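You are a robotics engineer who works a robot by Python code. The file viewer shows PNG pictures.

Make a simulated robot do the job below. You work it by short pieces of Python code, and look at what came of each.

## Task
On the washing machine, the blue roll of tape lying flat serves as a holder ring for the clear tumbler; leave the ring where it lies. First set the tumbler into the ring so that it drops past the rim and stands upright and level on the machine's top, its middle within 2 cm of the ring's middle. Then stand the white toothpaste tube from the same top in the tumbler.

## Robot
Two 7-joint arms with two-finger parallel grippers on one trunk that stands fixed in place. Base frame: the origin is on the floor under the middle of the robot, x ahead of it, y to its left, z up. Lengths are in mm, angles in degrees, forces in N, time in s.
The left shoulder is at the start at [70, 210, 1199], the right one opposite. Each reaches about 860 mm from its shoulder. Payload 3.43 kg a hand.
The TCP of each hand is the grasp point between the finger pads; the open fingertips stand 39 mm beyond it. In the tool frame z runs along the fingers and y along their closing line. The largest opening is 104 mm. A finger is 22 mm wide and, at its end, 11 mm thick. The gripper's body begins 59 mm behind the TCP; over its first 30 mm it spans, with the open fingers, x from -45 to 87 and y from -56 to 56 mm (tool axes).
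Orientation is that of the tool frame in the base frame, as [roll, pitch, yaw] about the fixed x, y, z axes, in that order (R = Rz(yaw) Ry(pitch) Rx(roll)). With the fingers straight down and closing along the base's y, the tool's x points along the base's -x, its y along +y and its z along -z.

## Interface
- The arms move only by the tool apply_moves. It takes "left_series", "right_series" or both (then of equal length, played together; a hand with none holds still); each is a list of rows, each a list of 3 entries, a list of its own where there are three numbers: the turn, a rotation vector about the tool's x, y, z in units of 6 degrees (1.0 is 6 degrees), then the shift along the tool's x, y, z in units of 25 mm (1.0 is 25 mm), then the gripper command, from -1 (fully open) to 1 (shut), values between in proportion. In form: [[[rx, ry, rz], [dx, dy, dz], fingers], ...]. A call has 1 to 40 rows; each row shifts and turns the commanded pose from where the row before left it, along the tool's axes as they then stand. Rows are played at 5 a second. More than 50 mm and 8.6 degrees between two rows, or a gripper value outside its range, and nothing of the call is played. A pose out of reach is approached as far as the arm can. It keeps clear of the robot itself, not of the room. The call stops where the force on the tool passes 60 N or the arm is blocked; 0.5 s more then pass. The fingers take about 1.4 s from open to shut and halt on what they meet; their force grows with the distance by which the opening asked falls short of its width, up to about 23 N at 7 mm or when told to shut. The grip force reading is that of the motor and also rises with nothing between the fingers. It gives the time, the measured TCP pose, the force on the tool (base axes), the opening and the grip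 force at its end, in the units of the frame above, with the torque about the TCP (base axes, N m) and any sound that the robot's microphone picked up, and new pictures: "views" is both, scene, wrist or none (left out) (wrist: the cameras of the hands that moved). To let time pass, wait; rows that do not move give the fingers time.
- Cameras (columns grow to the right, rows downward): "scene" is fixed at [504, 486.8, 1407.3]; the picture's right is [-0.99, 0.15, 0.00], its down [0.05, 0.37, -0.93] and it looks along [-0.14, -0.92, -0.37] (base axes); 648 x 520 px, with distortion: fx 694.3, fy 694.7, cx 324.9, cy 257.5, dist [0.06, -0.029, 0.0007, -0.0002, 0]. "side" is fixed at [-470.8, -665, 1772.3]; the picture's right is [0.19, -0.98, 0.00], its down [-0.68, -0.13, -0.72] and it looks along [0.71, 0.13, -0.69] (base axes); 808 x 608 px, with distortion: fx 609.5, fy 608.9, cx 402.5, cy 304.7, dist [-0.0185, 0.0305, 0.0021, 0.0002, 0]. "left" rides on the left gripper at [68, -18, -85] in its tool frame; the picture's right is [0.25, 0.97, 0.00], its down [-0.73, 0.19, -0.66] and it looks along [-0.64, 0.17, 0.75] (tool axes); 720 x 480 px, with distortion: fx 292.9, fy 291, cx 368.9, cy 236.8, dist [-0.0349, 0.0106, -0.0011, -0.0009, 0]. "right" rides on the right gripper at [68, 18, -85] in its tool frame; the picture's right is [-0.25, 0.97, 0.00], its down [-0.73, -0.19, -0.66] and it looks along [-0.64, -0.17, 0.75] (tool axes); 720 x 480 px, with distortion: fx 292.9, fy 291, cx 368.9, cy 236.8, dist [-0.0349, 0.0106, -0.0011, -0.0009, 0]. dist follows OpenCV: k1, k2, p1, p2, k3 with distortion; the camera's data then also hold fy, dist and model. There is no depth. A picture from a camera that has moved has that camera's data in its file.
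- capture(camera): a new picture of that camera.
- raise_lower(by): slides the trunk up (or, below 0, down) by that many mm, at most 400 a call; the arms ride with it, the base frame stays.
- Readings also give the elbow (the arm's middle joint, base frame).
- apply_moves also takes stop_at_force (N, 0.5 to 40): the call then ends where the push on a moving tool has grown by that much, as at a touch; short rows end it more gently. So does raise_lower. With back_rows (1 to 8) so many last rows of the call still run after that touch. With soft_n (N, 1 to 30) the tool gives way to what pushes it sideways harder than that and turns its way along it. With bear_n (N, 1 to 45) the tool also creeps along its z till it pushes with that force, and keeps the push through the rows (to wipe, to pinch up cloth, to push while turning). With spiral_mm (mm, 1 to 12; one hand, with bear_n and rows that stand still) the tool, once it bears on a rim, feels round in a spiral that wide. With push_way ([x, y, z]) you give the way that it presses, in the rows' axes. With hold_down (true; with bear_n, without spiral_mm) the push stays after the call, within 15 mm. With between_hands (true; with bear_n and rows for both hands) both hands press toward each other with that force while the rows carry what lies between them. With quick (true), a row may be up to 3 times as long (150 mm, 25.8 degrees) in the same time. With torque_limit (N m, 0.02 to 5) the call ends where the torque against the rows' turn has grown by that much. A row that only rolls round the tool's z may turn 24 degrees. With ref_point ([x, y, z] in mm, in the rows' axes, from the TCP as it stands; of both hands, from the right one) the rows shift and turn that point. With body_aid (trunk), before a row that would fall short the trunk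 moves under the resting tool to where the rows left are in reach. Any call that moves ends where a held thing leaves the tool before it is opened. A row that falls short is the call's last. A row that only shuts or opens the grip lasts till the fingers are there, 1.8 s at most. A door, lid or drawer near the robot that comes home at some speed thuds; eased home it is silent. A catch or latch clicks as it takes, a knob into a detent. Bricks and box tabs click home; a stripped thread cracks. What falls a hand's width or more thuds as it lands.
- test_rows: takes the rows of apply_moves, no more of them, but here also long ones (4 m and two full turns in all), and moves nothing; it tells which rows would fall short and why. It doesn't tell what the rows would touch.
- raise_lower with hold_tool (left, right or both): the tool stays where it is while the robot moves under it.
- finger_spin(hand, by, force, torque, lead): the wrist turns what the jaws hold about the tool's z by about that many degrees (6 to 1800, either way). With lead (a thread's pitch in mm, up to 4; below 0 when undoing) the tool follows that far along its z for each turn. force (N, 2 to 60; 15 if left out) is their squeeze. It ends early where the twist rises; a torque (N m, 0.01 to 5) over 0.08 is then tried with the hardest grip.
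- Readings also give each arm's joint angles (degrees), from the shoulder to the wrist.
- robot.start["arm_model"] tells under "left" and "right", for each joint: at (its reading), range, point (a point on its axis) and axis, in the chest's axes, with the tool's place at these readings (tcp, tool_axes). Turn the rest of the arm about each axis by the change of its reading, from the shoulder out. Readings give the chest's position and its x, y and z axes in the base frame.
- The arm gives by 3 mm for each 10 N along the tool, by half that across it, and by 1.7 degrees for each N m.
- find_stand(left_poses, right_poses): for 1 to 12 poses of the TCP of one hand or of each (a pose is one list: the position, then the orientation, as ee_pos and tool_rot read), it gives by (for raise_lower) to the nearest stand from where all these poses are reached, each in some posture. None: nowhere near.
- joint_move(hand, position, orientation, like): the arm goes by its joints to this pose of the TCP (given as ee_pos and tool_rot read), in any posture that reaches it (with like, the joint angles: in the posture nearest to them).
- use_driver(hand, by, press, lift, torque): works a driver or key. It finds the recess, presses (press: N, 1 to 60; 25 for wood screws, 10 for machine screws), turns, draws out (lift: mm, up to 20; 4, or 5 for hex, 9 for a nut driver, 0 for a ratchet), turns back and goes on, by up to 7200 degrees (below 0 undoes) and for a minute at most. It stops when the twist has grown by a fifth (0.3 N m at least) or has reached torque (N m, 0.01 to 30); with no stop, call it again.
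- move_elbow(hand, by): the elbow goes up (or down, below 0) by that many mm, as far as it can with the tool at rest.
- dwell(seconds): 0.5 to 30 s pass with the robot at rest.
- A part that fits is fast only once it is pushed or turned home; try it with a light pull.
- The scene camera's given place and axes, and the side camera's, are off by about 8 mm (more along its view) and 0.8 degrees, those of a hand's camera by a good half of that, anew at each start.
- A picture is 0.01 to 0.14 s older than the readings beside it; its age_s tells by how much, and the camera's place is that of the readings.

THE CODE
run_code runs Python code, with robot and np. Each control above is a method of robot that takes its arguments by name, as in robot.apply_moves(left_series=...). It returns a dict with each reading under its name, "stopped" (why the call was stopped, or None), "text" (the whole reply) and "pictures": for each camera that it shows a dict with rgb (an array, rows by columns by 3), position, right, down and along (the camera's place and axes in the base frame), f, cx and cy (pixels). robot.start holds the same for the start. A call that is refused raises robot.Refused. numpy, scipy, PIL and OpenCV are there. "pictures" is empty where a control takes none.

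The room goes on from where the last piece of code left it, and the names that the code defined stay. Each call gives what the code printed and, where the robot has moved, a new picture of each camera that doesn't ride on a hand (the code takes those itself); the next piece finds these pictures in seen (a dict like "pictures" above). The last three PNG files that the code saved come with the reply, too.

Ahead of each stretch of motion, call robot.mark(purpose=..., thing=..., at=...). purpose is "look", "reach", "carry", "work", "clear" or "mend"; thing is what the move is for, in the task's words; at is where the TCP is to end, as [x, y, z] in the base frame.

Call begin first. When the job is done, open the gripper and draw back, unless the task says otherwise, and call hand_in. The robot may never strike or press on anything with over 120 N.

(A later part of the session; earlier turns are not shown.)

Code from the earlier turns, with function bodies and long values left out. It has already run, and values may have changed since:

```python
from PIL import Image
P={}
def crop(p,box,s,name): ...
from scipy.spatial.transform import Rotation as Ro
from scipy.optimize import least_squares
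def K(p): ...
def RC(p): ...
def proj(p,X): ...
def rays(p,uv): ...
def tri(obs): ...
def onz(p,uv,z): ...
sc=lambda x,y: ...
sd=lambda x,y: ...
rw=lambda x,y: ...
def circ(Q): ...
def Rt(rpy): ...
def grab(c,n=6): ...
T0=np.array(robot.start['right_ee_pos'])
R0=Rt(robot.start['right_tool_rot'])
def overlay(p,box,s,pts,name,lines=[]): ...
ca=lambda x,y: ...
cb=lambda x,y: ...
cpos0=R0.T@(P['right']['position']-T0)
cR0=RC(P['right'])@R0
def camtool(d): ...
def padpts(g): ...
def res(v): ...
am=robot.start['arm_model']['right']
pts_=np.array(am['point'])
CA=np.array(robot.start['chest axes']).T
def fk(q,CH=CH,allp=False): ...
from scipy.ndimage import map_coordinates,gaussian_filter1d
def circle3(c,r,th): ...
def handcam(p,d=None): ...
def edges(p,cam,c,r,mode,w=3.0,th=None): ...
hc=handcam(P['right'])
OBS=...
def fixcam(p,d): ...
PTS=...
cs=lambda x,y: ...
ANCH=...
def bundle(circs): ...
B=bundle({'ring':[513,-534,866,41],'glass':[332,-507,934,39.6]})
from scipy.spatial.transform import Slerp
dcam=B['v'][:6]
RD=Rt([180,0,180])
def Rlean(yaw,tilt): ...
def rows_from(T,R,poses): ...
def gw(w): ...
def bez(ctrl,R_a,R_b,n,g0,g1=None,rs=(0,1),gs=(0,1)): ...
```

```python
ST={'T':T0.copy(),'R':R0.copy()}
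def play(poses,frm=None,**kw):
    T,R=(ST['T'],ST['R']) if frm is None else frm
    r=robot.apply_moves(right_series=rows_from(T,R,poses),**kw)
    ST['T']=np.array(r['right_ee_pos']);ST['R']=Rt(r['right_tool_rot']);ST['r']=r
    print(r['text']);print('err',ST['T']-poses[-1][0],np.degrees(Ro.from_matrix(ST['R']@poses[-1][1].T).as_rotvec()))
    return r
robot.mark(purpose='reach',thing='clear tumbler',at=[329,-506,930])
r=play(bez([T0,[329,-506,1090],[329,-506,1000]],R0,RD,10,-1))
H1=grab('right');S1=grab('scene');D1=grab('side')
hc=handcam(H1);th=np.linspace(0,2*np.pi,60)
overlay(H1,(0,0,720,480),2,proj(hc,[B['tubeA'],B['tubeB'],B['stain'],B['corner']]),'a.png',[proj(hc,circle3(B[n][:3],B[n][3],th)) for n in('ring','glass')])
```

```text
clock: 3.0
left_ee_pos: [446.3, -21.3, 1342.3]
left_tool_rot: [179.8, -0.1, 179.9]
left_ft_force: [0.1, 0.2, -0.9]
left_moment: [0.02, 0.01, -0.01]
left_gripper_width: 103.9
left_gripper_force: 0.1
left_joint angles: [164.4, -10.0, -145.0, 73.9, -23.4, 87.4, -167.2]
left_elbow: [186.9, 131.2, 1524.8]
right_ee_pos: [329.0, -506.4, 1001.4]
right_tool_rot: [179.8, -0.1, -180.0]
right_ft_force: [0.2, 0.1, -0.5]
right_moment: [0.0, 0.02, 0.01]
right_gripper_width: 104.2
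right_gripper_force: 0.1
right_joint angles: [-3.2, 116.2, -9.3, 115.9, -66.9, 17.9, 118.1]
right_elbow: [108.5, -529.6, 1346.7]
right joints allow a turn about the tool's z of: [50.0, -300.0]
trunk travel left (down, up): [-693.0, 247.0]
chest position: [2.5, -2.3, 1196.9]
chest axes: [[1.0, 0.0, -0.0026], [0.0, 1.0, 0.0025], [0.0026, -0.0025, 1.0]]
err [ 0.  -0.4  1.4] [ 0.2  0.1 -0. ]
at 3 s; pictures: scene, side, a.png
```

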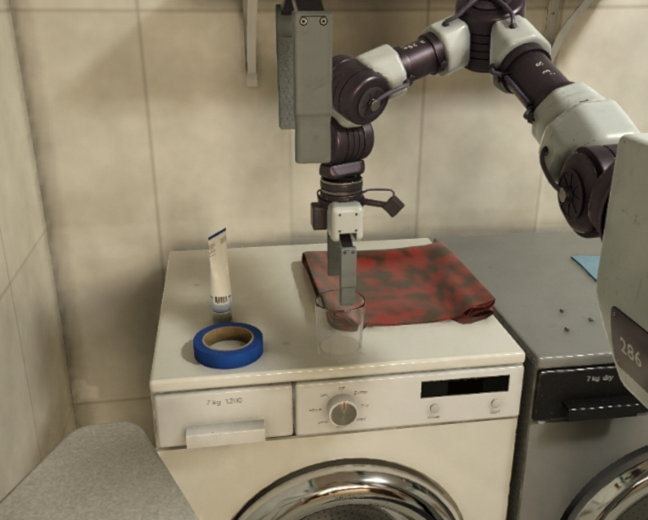

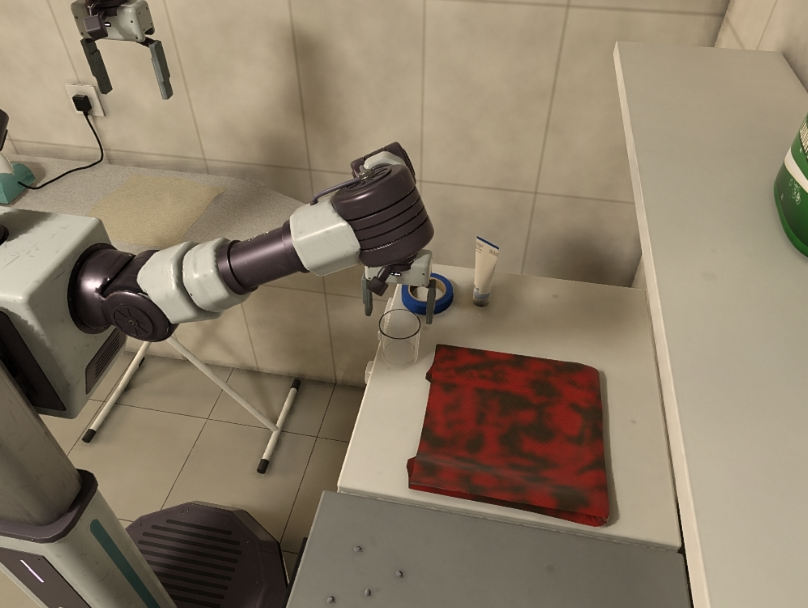

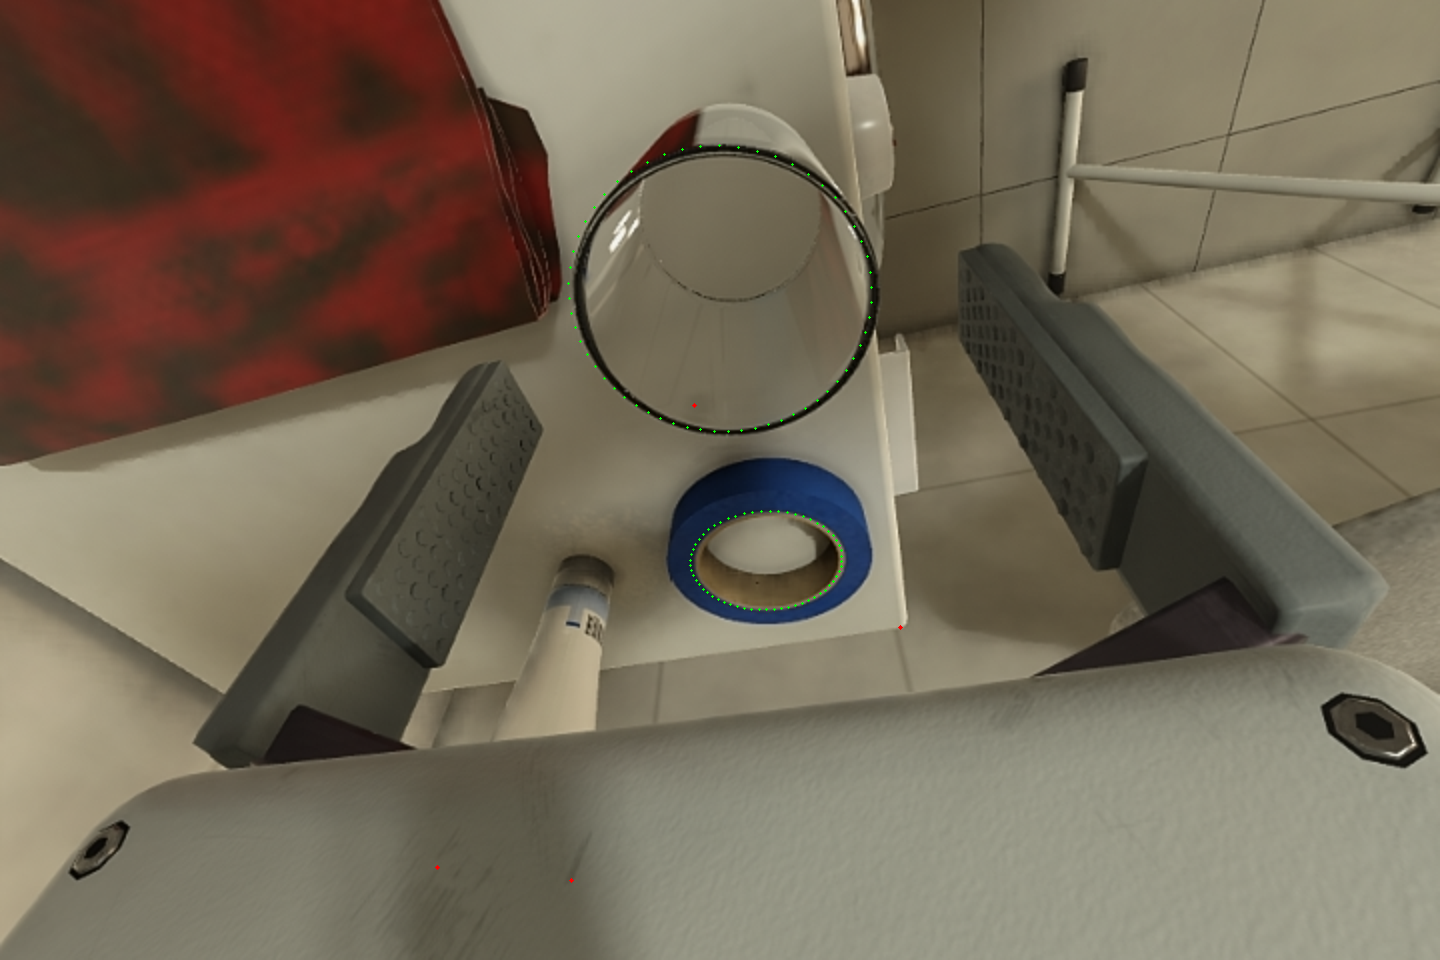

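```python
e=edges(H1,hc,B['ring'][:3],B['ring'][3],'toblue',2.5)
go=edges(H1,hc,B['glass'][:3]+[0,.8,0],40.2,'up',3);gi=edges(H1,hc,B['glass'][:3]+[0,.8,0],38,'down',3);g=edges(H1,hc,B['glass'][:3]+[0,.8,0],39.2,'dark',4)
for k in(go,gi,g):print(len(k),circ(onz(hc,k,939.4)))
print(circ(onz(hc,e,871.4)))
OBS+=[('right',H1,'ring',e),('right',H1,'glass',g)]
PTS['corner'].append(('right',H1,(451,312.3)))
B=bundle({'ring':B['ring'],'glass':B['glass']})
hc=handcam(H1,B['v'][:6])
print('outer',circ(onz(hc,go,B['glass'][2])))
overlay(H1,(270,30,460,230),5,[],'a.png',[proj(hc,circle3([*B['glass'][:2],846],r_,th)) for r_ in(34,)])
overlay(H1,(260,210,460,380),6,[],'b.png',[proj(hc,circle3([*B['ring'][:2],z],38.1,th)) for z in(846,B['ring'][2])])
```

```text
71 [ 329.8 -504.9   80.1    0.3]
72 [ 329.6 -505.1   76.     0.6]
69 [ 329.8 -504.9   78.     0.3]
[ 511.1 -530.3   83.4    0.2]
rms 0.5227434149507398 hand [ -2.43   2.76   1.54  -0.25   0.12  -0.33  10.6   10.56  38.66 -30.48  52.35] 
scene [-2.55 -5.34 11.78  0.32  0.02 -0.07] side [ 5.1  -1.7  -5.71  0.37  0.08  0.02]
ring [ 509.35 -529.46  873.16   41.47] [0.91 0.62 1.05 0.13]
glass [ 329.27 -504.44  940.52   38.89] [0.58 0.22 1.01 0.14]
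tubeA [ 533.21 -625.93 1011.3 ] [[-0.0, -0.1], [-0.0, 0.1]]
tubeB [ 503.33 -672.37 1011.51] [[0.1, -0.1], [0.0, 0.2], [0.1, 0.1]]
corner [ 627.57 -459.03  847.24] [[0.6, 0.8], [-0.2, -0.1], [-0.1, 0.3], [-0.2, 0.4]]
stain [ 414.48 -542.9   847.88] [[0.4, 0.1], [0.4, -0.2], [0.1, 0.1]]
anch [[0.1, -0.0], [0.5, -0.3], [-0.2, -0.1]]
outer [ 329.3 -504.4   79.7    0.4]
at 3 s; pictures: a.png, b.png
```

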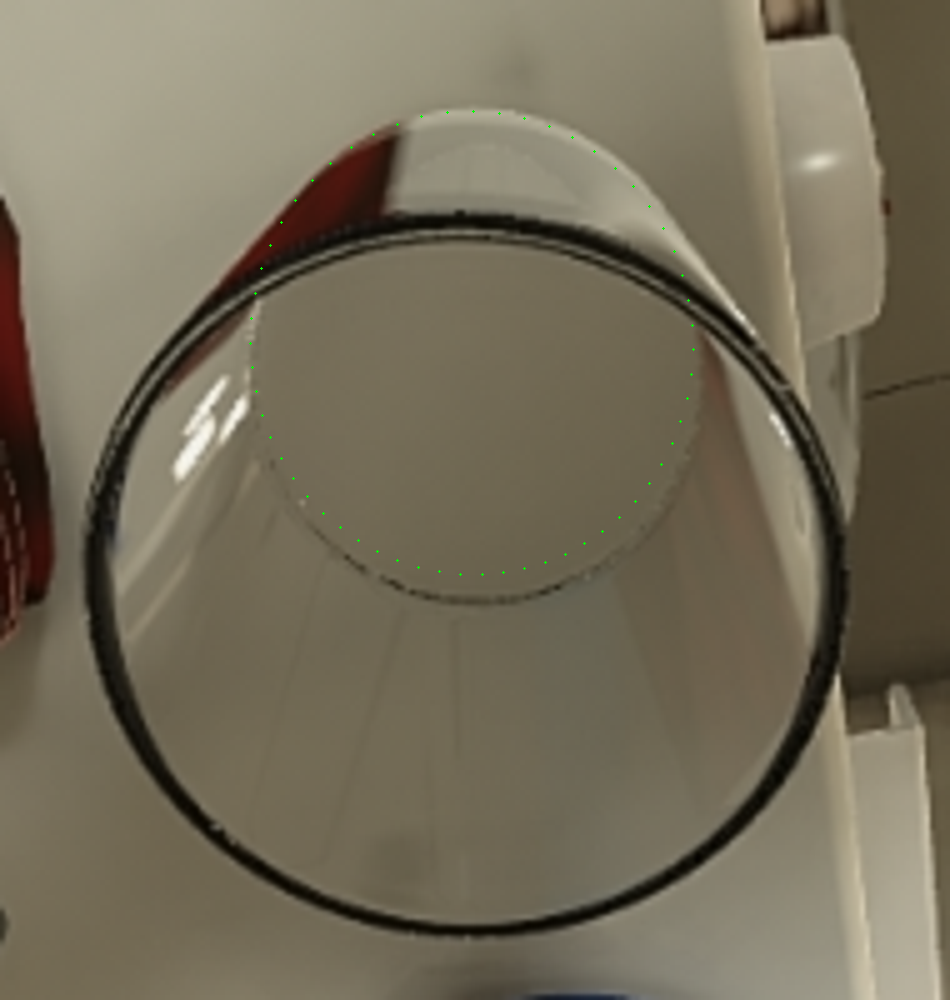

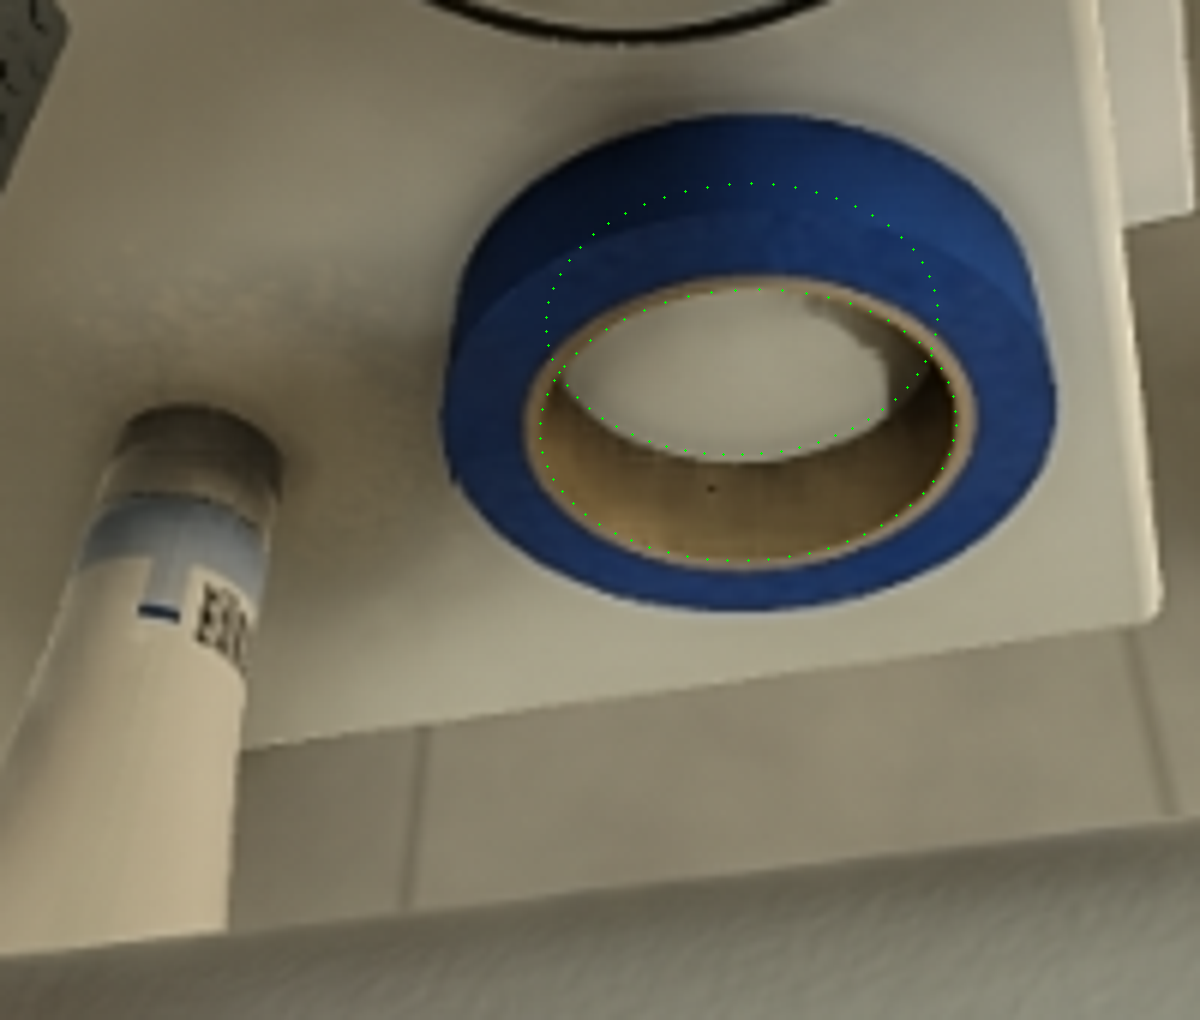

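```python
dcam=B['v'][:6]
G=np.array([329.3,-504.5,930])
robot.mark(purpose='reach',thing='clear tumbler',at=G.tolist())
ps=bez([ST['T'],[*G[:2],975],G],ST['R'],RD,6,-1)
ps+=[(G,RD,gw(90)),(G,RD,gw(80)),(G,RD,gw(73))]
r=play(ps)
H2=grab('right');hc=handcam(H2);TG=ST['T'].copy();RG=ST['R'].copy()
overlay(H2,(0,0,720,480),2,[],'a.png',[proj(hc,circle3(B[n][:3],B[n][3],th)) for n in('ring','glass')]+[proj(hc,circle3([*B['glass'][:2],848.5],33.5,th))])
```

```text
clock: 6.2
left_ee_pos: [446.4, -21.4, 1342.2]
left_tool_rot: [179.8, -0.1, 179.9]
left_ft_force: [-0.1, 0.6, -1.0]
left_mean force: [-0.01, 0.2, 0.05]
left_moment: [0.05, -0.01, -0.04]
left_gripper_width: 103.9
left_gripper_force: 0.0
left_joint angles: [164.4, -9.9, -145.0, 73.9, -23.4, 87.4, -167.2]
left_elbow: [187.9, 127.1, 1525.8]
right_ee_pos: [329.3, -503.9, 928.9]
right_tool_rot: [180.0, -0.1, -180.0]
right_ft_force: [0.1, -0.3, 1.0]
right_mean force: [-0.17, -0.36, 0.19]
right_moment: [-0.01, -0.01, 0.03]
right_gripper_width: 79.9
right_gripper_force: 22.8
right_joint angles: [-13.5, 109.6, -7.5, 115.3, -62.6, 8.1, 118.4]
right_elbow: [124.7, -544.2, 1299.9]
right joints allow a turn about the tool's z of: [50.0, -300.0]
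trunk travel left (down, up): [-693.0, 247.0]
chest position: [2.7, -2.6, 1196.8]
chest axes: [[1.0, 0.0, -0.0028], [0.0, 1.0, 0.0028], [0.0028, -0.0028, 1.0]]
err [ 0.   0.6 -1.1] [-0.   0.1  0. ]
at 6 s; pictures: scene, side, a.png
```

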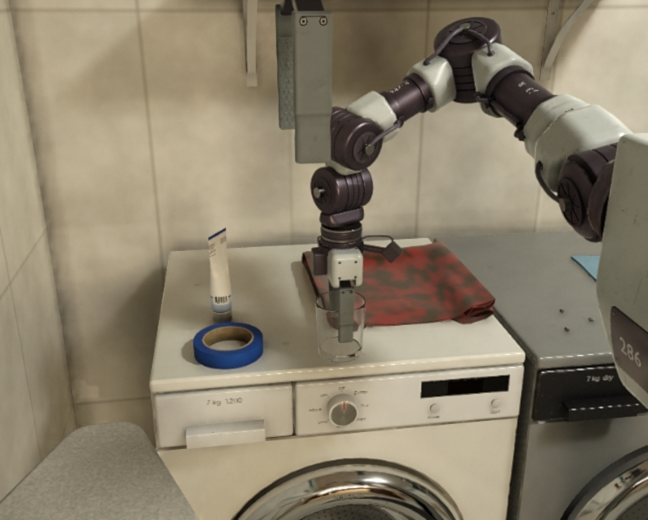

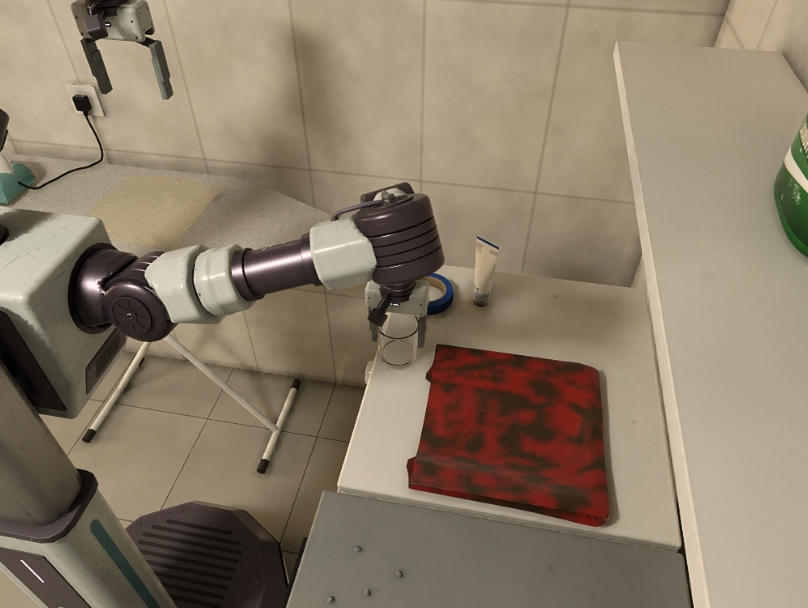

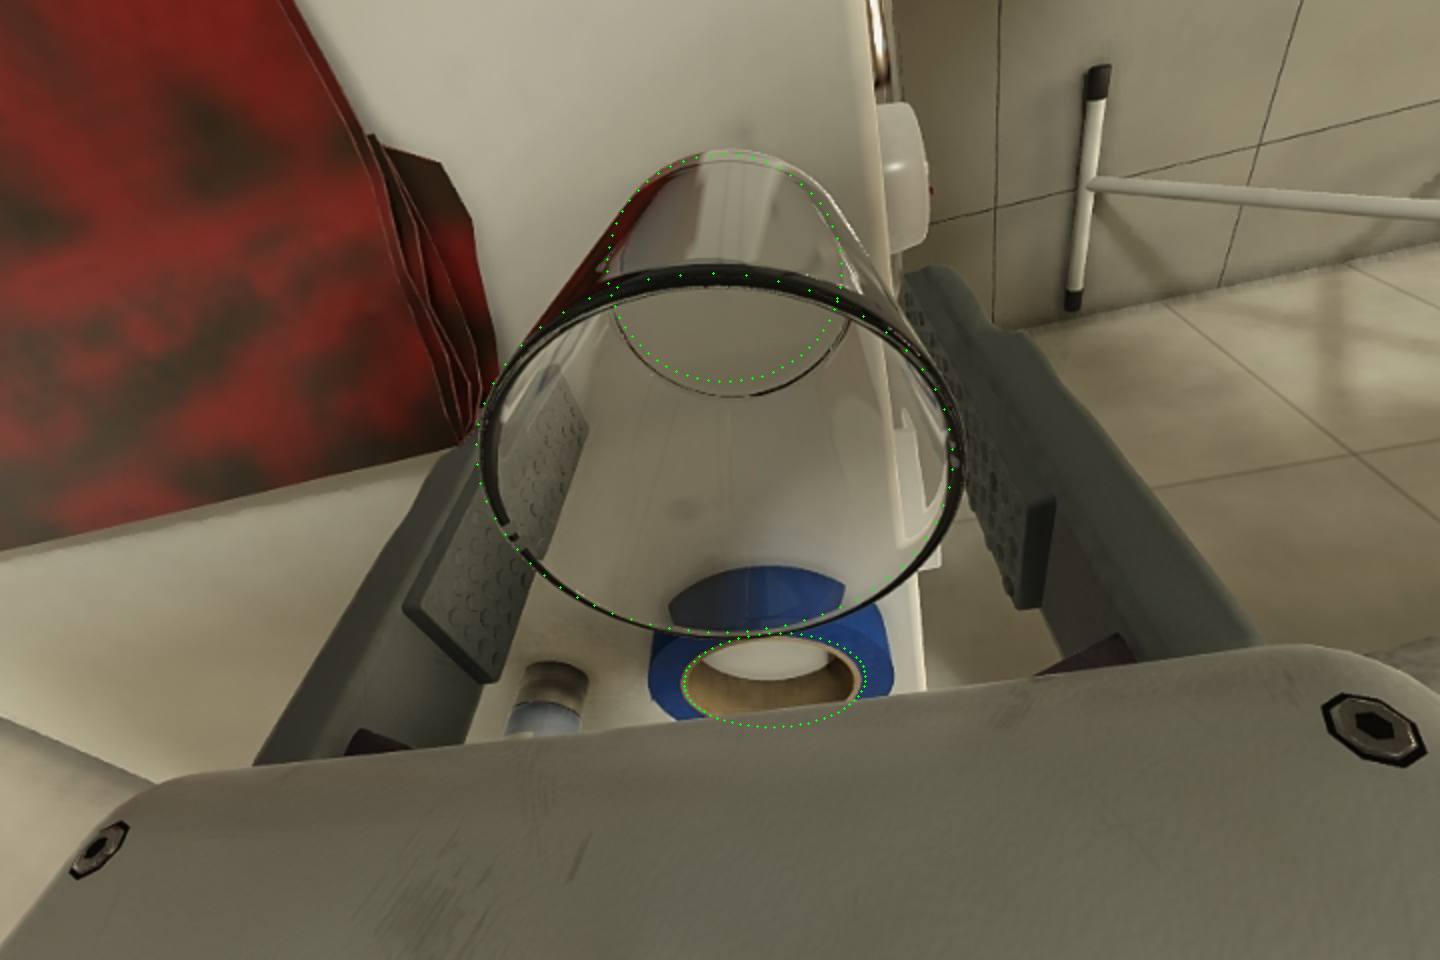

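```python
GG=gw(73)
RC_=np.array([509.5,-529.4])
robot.mark(purpose='carry',thing='clear tumbler',at=[509.5,-529.4,929])
ps=bez([ST['T'],ST['T']+[0,0,70],[*(RC_-[25,-3.5]),1005],[*RC_,968]],ST['R'],RD,13,GG)
print(np.array([p[0] for p in ps]))
r=play(ps)
H3=grab('right');hc=handcam(H3);S3=grab('scene');D3=grab('side')
dT=ST['T']-TG
overlay(H3,(200,20,520,340),3,[],'a.png',[proj(hc,circle3(B['ring'][:3],r_,th)) for r_ in(41.5,54.5)])
overlay(S3,(180,210,300,380),6,[],'b.png')
overlay(D3,(380,220,510,330),7,[],'c.png')
```

```text
[[ 329.87 -503.98  936.06]
 [ 333.19 -504.45  946.99]
 [ 341.76 -505.67  959.61]
 [ 356.19 -507.71  971.18]
 [ 375.12 -510.39  980.19]
 [ 396.76 -513.46  986.31]
 [ 419.54 -516.68  989.63]
 [ 442.01 -519.87  990.33]
 [ 462.89 -522.82  988.67]
 [ 480.98 -525.38  984.91]
 [ 495.2  -527.39  979.51]
 [ 504.72 -528.73  973.3 ]
 [ 509.5  -529.4   968.  ]]
clock: 8.1
left_ee_pos: [446.3, -21.7, 1342.5]
left_tool_rot: [179.8, -0.1, 179.9]
left_ft_force: [-0.1, -0.5, 0.8]
left_moment: [0.05, 0.04, -0.01]
left_gripper_width: 103.9
left_gripper_force: 0.0
left_joint angles: [164.5, -9.9, -144.9, 74.0, -23.5, 87.4, -167.1]
left_elbow: [187.4, 129.3, 1524.2]
right_ee_pos: [437.2, -518.0, 990.8]
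right_tool_rot: [179.9, 0.1, -180.0]
right_ft_force: [-0.4, 0.3, 0.2]
right_moment: [0.04, 0.06, 0.0]
right_gripper_width: 72.4
right_gripper_force: 0.1
right_joint angles: [-34.4, 125.0, 10.1, 94.3, -58.0, 25.8, 115.9]
right_elbow: [210.7, -499.9, 1351.4]
right joints allow a turn about the tool's z of: [60.0, -300.0]
trunk travel left (down, up): [-693.0, 247.0]
chest position: [4.5, -2.6, 1198.1]
chest axes: [[1.0, -0.0001, -0.0041], [0.0001, 1.0, 0.0022], [0.0041, -0.0022, 1.0]]
stopped in row 8 (right hand): the held thing left the tool; the commanded pose is now the measured one
err [-72.3  11.4  22.8] [ 0.1 -0.1  0. ]
at 8 s; pictures: scene, side, a.png, b.png, c.png
```

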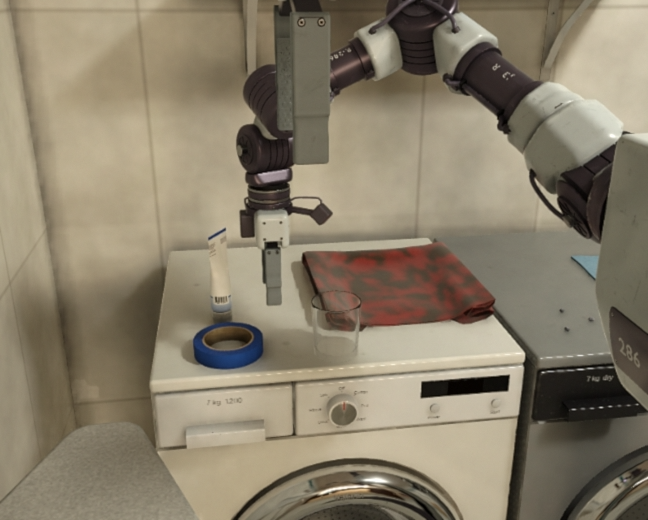

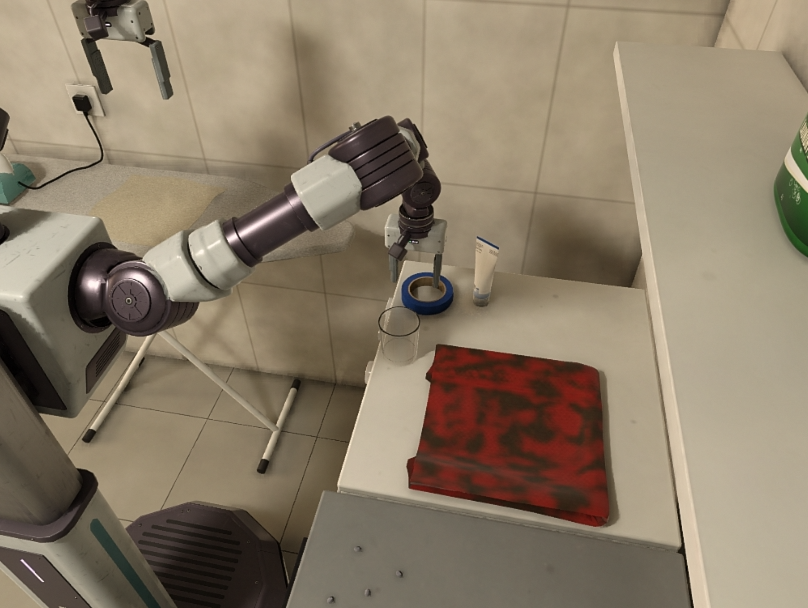

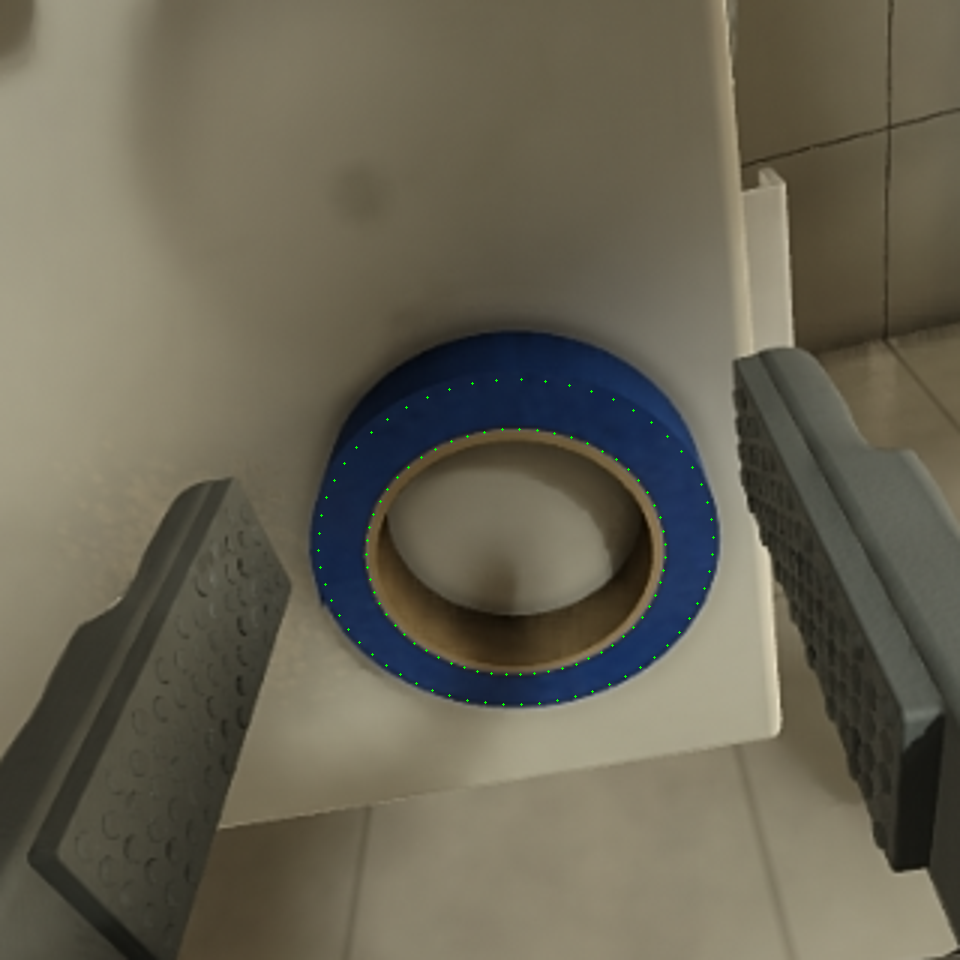

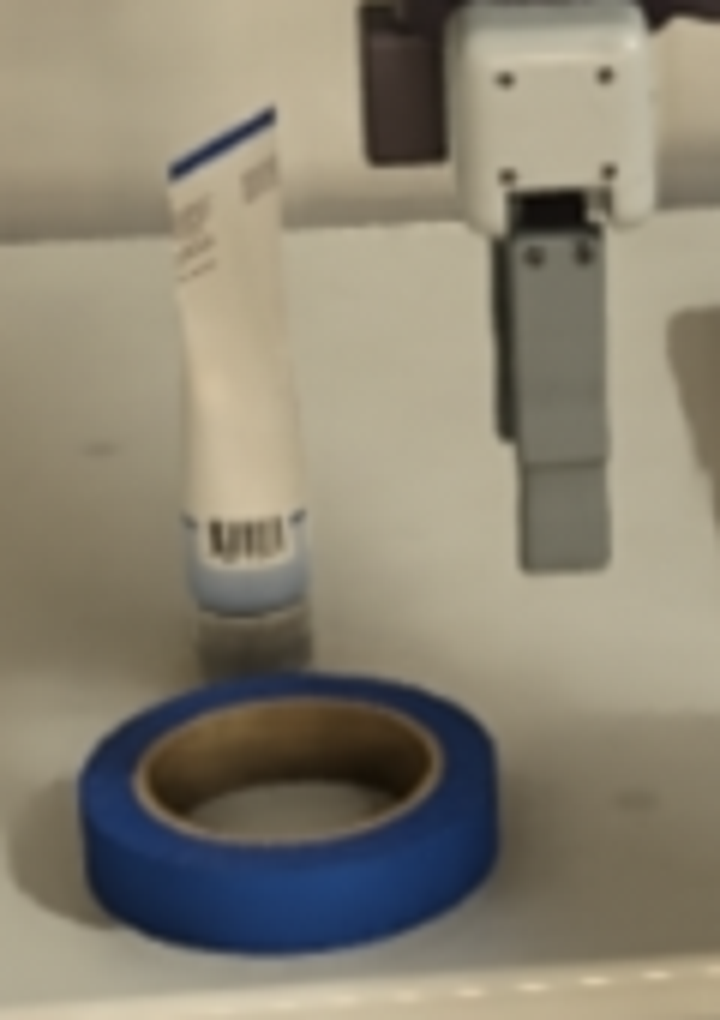

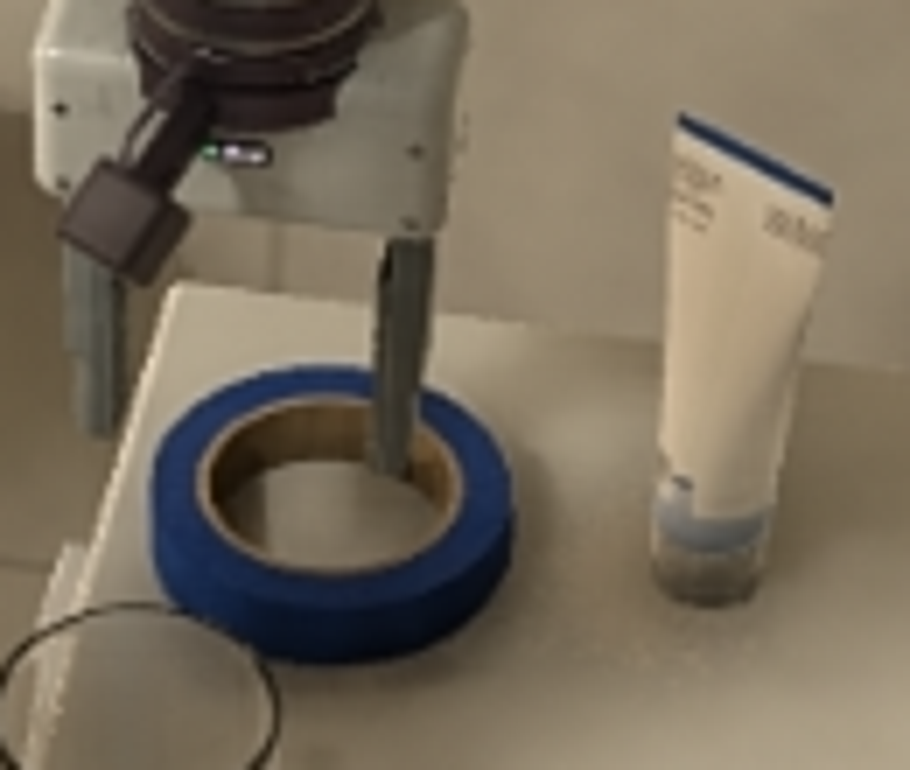

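```python
print(r['stopped'],[k for k in r])
v=B['v'];cS=fixcam(S3,v[11:17]);cD=fixcam(D3,v[17:23])
gS=edges(S3,cS,[337,-503,940.5],39,'dark',2.5);gD=edges(D3,cD,[337,-503,940.5],39,'dark',2.5)
print(circ(onz(cS,gS,940.5)),circ(onz(cD,gD,940.5)))
e=edges(H3,hc,B['ring'][:3],B['ring'][3],'toblue',2.5);print(circ(onz(hc,e,B['ring'][2])))
overlay(H3,(0,0,720,480),2,[],'a.png')
def pair(p,q,box,s,name):
    a=[np.array(Image.fromarray(x['rgb']).crop(box).resize(((box[2]-box[0])*s,(box[3]-box[1])*s),Image.BICUBIC)) for x in(p,q)]
    Image.fromarray(np.hstack(a)).save(name)
pair(P['scene'],S3,(295,275,385,375),7,'b.png');pair(P['side'],D3,(360,295,440,380),8,'c.png')
```

```text
stopped in row 8 (right hand): the held thing left the tool; the commanded pose is now the measured one ['stopped', 'text', 'clock', 'left_ee_pos', 'left_tool_rot', 'left_ft_force', 'left_moment', 'left_gripper_width', 'left_gripper_force', 'left_joint angles', 'left_elbow', 'right_ee_pos', 'right_tool_rot', 'right_ft_force', 'right_moment', 'right_gripper_width', 'right_gripper_force', 'right_joint angles', 'right_elbow', "right joints allow a turn about the tool's z of", 'trunk travel left (down, up)', 'chest position', 'chest axes', 'stopped in row 8 (right hand)', 'pictures']
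[ 336.1 -501.3   79.3    1.9] [ 337.3 -502.9   79.4    1.3]
[ 509.1 -529.7   82.8    0.1]
at 8 s; pictures: a.png, b.png, c.png
```

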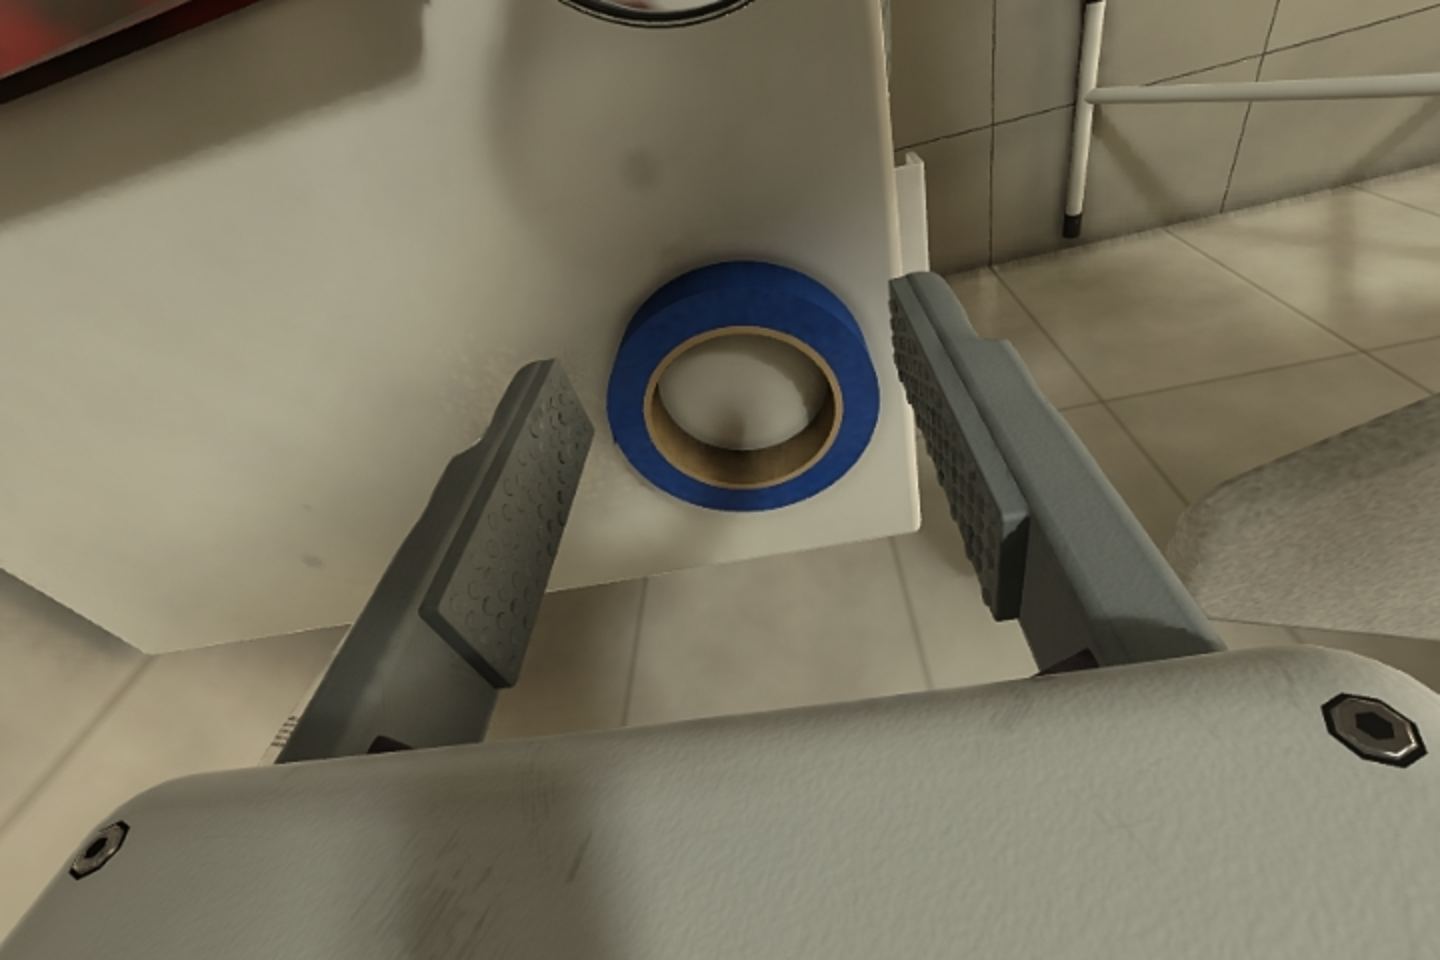

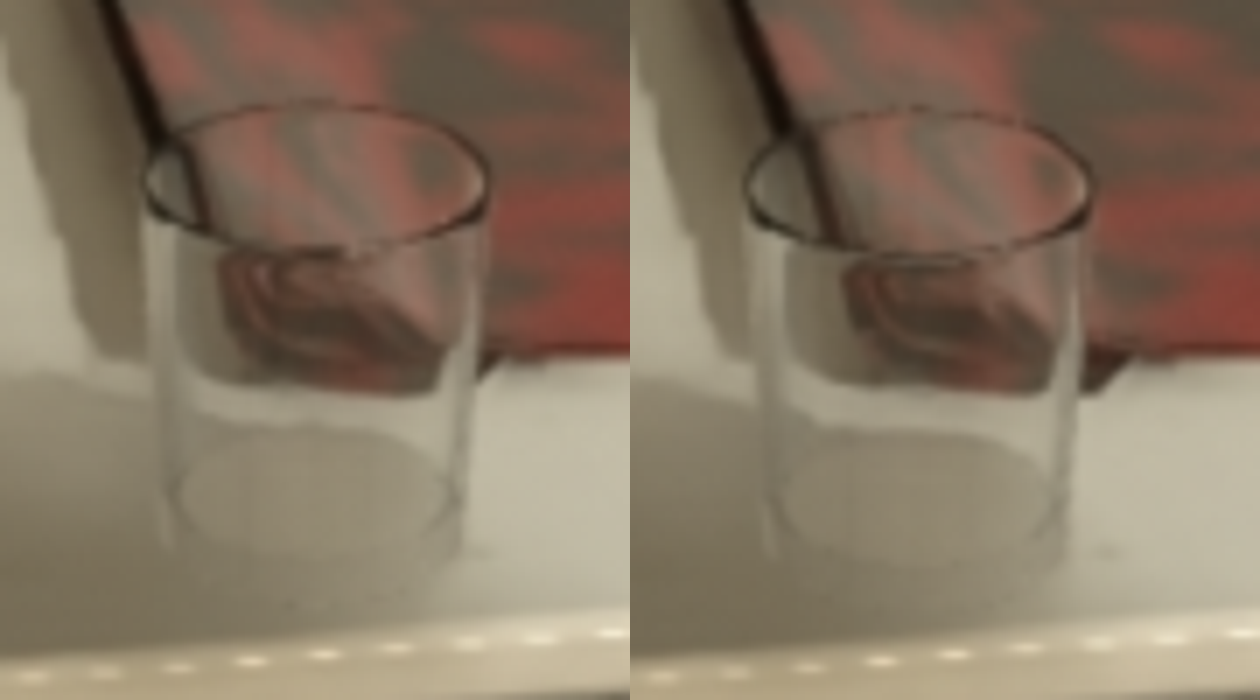

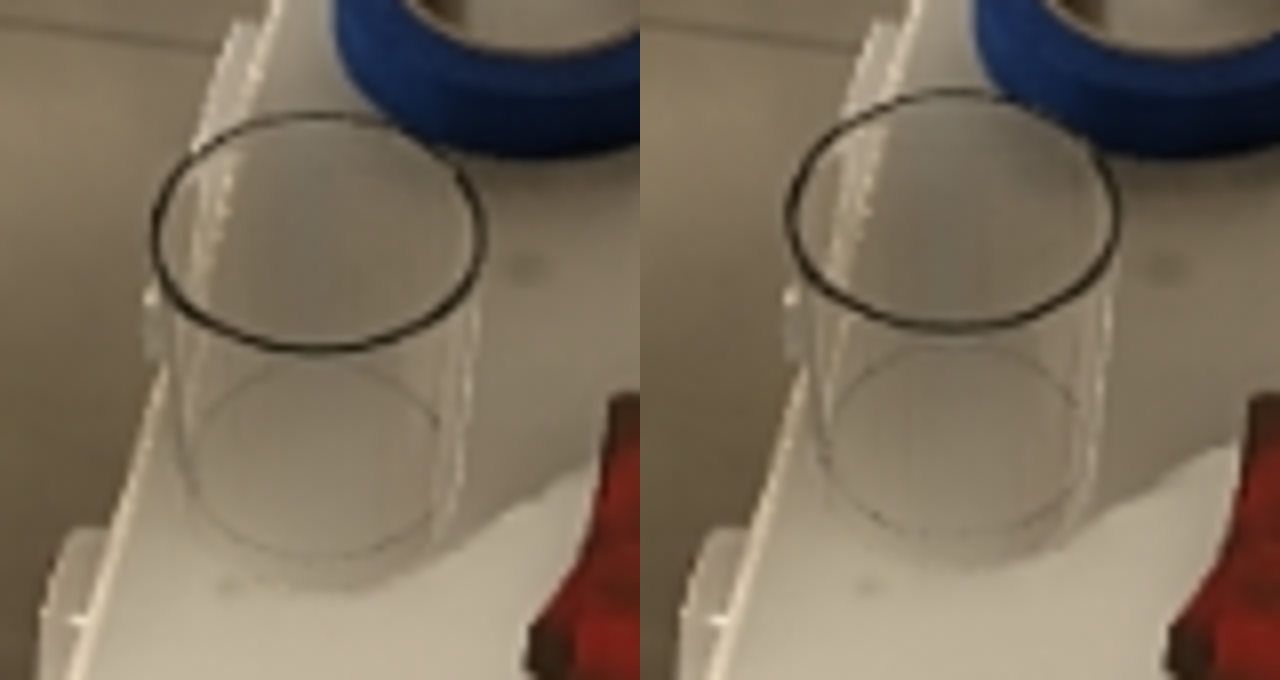

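```python
gH=edges(H3,hc,[336.8,-502.7,940.5],39.9,'up',3,th=np.linspace(-.8,.8,40));Q=onz(hc,gH,940.5)
s=least_squares(lambda c:np.linalg.norm(Q[:,:2]-c,axis=1)-39.87,[337,-503],loss='soft_l1',f_scale=.3);print(s.x,len(gH),np.std(s.fun))
G=np.array([336.8,-502.6,922.])
assert np.linalg.norm(s.x-G[:2])<2
robot.mark(purpose='mend',thing='clear tumbler',at=G.tolist())
ps=bez([ST['T'],[350,-503,1005],[*G[:2],1005],[*G[:2],985],G],ST['R'],RD,10,gw(80),-1,gs=(0,.2))
print(np.array([p[0] for p in ps]))
ps+=[(G,RD,gw(92)),(G,RD,1)]
r=play(ps)
H4=grab('right');hc=handcam(H4);TG=ST['T'].copy();RG=ST['R'].copy()
overlay(H4,(180,40,560,360),3,[],'a.png',[proj(hc,circle3([*G[:2],940.5],39,th)),proj(hc,circle3([*G[:2],848.5],33.5,th))])
```

```text
[ 336.12 -502.36] 11 0.01607332635531734
[[ 429.5  -516.68  992.05]
 [ 416.47 -514.48  994.1 ]
 [ 398.87 -511.57  996.68]
 [ 377.86 -508.22  999.01]
 [ 355.04 -504.83  998.14]
 [ 339.84 -502.88  982.5 ]
 [ 337.23 -502.63  961.3 ]
 [ 336.85 -502.6   943.28]
 [ 336.8  -502.6   929.91]
 [ 336.8  -502.6   922.  ]]
clock: 12.1
left_ee_pos: [445.6, -22.4, 1343.2]
left_tool_rot: [179.8, -0.1, 179.9]
left_ft_force: [-0.1, -0.9, 0.3]
left_mean force: [0.0, -0.09, -0.06]
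left_moment: [-0.01, 0.01, 0.03]
left_gripper_width: 103.9
left_gripper_force: 0.0
left_joint angles: [164.4, -9.9, -145.0, 73.9, -23.4, 87.4, -167.2]
left_elbow: [188.3, 127.3, 1525.2]
right_ee_pos: [336.7, -502.5, 922.4]
right_tool_rot: [179.9, 0.2, 179.9]
right_ft_force: [0.2, -0.1, 0.8]
right_mean force: [-0.15, 0.01, 0.07]
right_moment: [0.03, 0.03, -0.03]
right_gripper_width: 80.0
right_gripper_force: 22.3
right_joint angles: [-17.2, 108.2, -3.4, 114.1, -63.4, 7.1, 118.1]
right_elbow: [131.0, -548.3, 1293.1]
right joints allow a turn about the tool's z of: [50.0, -300.0]
trunk travel left (down, up): [-693.0, 247.0]
chest position: [4.6, -4.2, 1198.0]
chest axes: [[1.0, 0.0, -0.0029], [0.0, 1.0, 0.0027], [0.0029, -0.0027, 1.0]]
err [-0.1  0.1  0.4] [ 0.1 -0.2 -0.1]
at 12 s; pictures: scene, side, a.png
```

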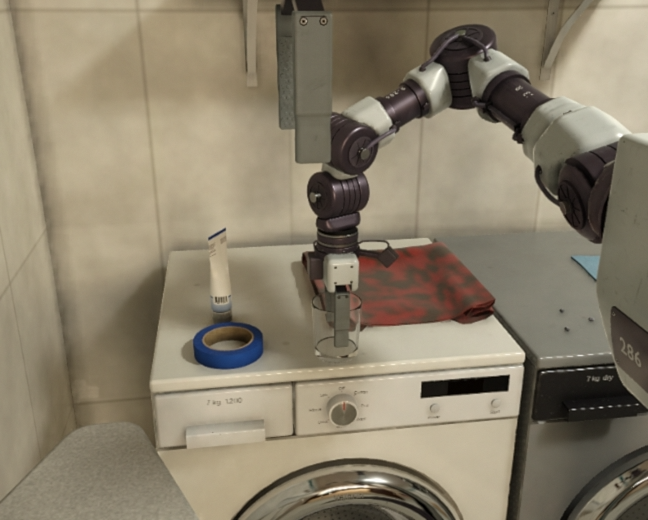

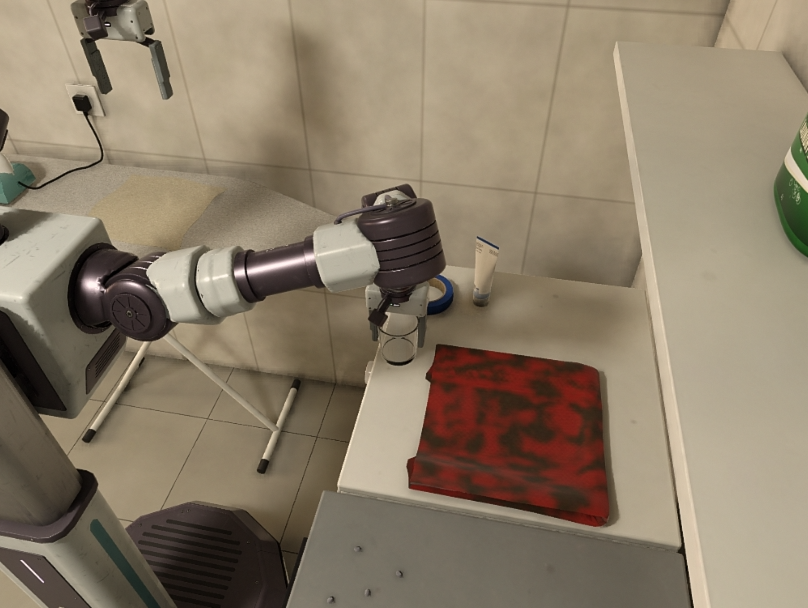

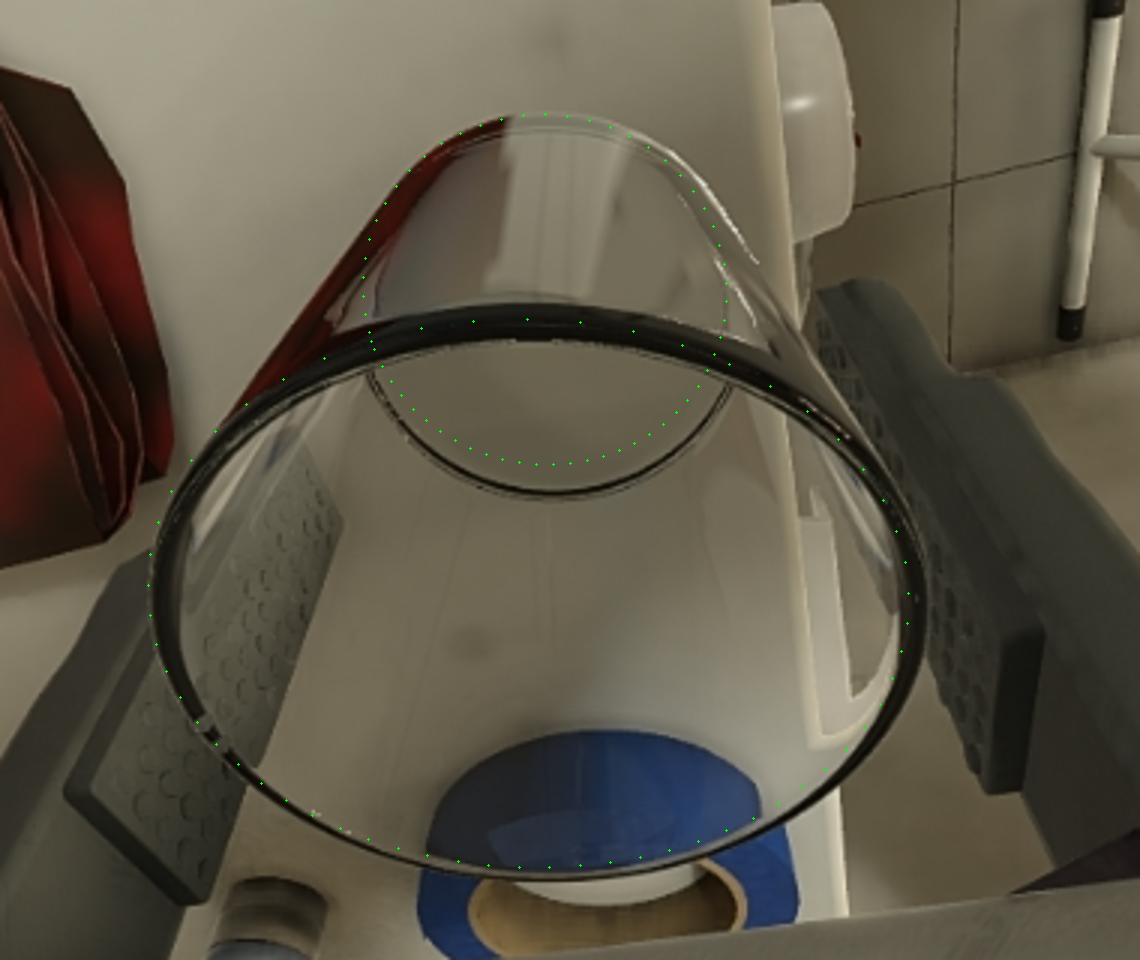

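```python
robot.mark(purpose='carry',thing='clear tumbler',at=[509.3,-529.6,922])
X=ST['T'].copy()
ps=[(X+[0,0,z],RD,1) for z in(1.5,4,7,10,10,10)]
r=play(ps)
H5=grab('right');S5=grab('scene')
pair(H4,H5,(200,40,540,360),2,'a.png');pair(S3,S5,(295,275,385,375),7,'b.png')
```

```text
clock: 13.4
left_ee_pos: [445.2, -22.8, 1343.3]
left_tool_rot: [179.8, -0.1, 179.9]
left_ft_force: [0.2, 0.7, -0.2]
left_mean force: [0.12, 0.47, 0.05]
left_moment: [0.0, -0.02, 0.0]
left_gripper_width: 103.9
left_gripper_force: 0.0
left_joint angles: [164.4, -9.9, -144.9, 73.9, -23.4, 87.4, -167.1]
left_elbow: [188.3, 127.3, 1525.2]
right_ee_pos: [337.6, -505.3, 932.3]
right_tool_rot: [-179.8, -0.1, -179.9]
right_ft_force: [-0.2, 0.0, -3.3]
right_mean force: [0.24, 0.18, -2.87]
right_moment: [-0.01, 0.0, 0.04]
right_gripper_width: 80.0
right_gripper_force: 22.7
right_joint angles: [-15.7, 109.0, -3.6, 114.2, -64.5, 8.5, 118.2]
right_elbow: [129.8, -544.9, 1300.5]
right joints allow a turn about the tool's z of: [50.0, -300.0]
trunk travel left (down, up): [-693.0, 247.0]
chest position: [4.4, -4.5, 1198.1]
chest axes: [[1.0, 0.0, -0.0027], [0.0, 1.0, 0.0029], [0.0027, -0.0029, 1.0]]
err [ 0.9 -2.8 -0.1] [-0.2  0.1  0.1]
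at 13 s; pictures: scene, side, a.png, b.png
```

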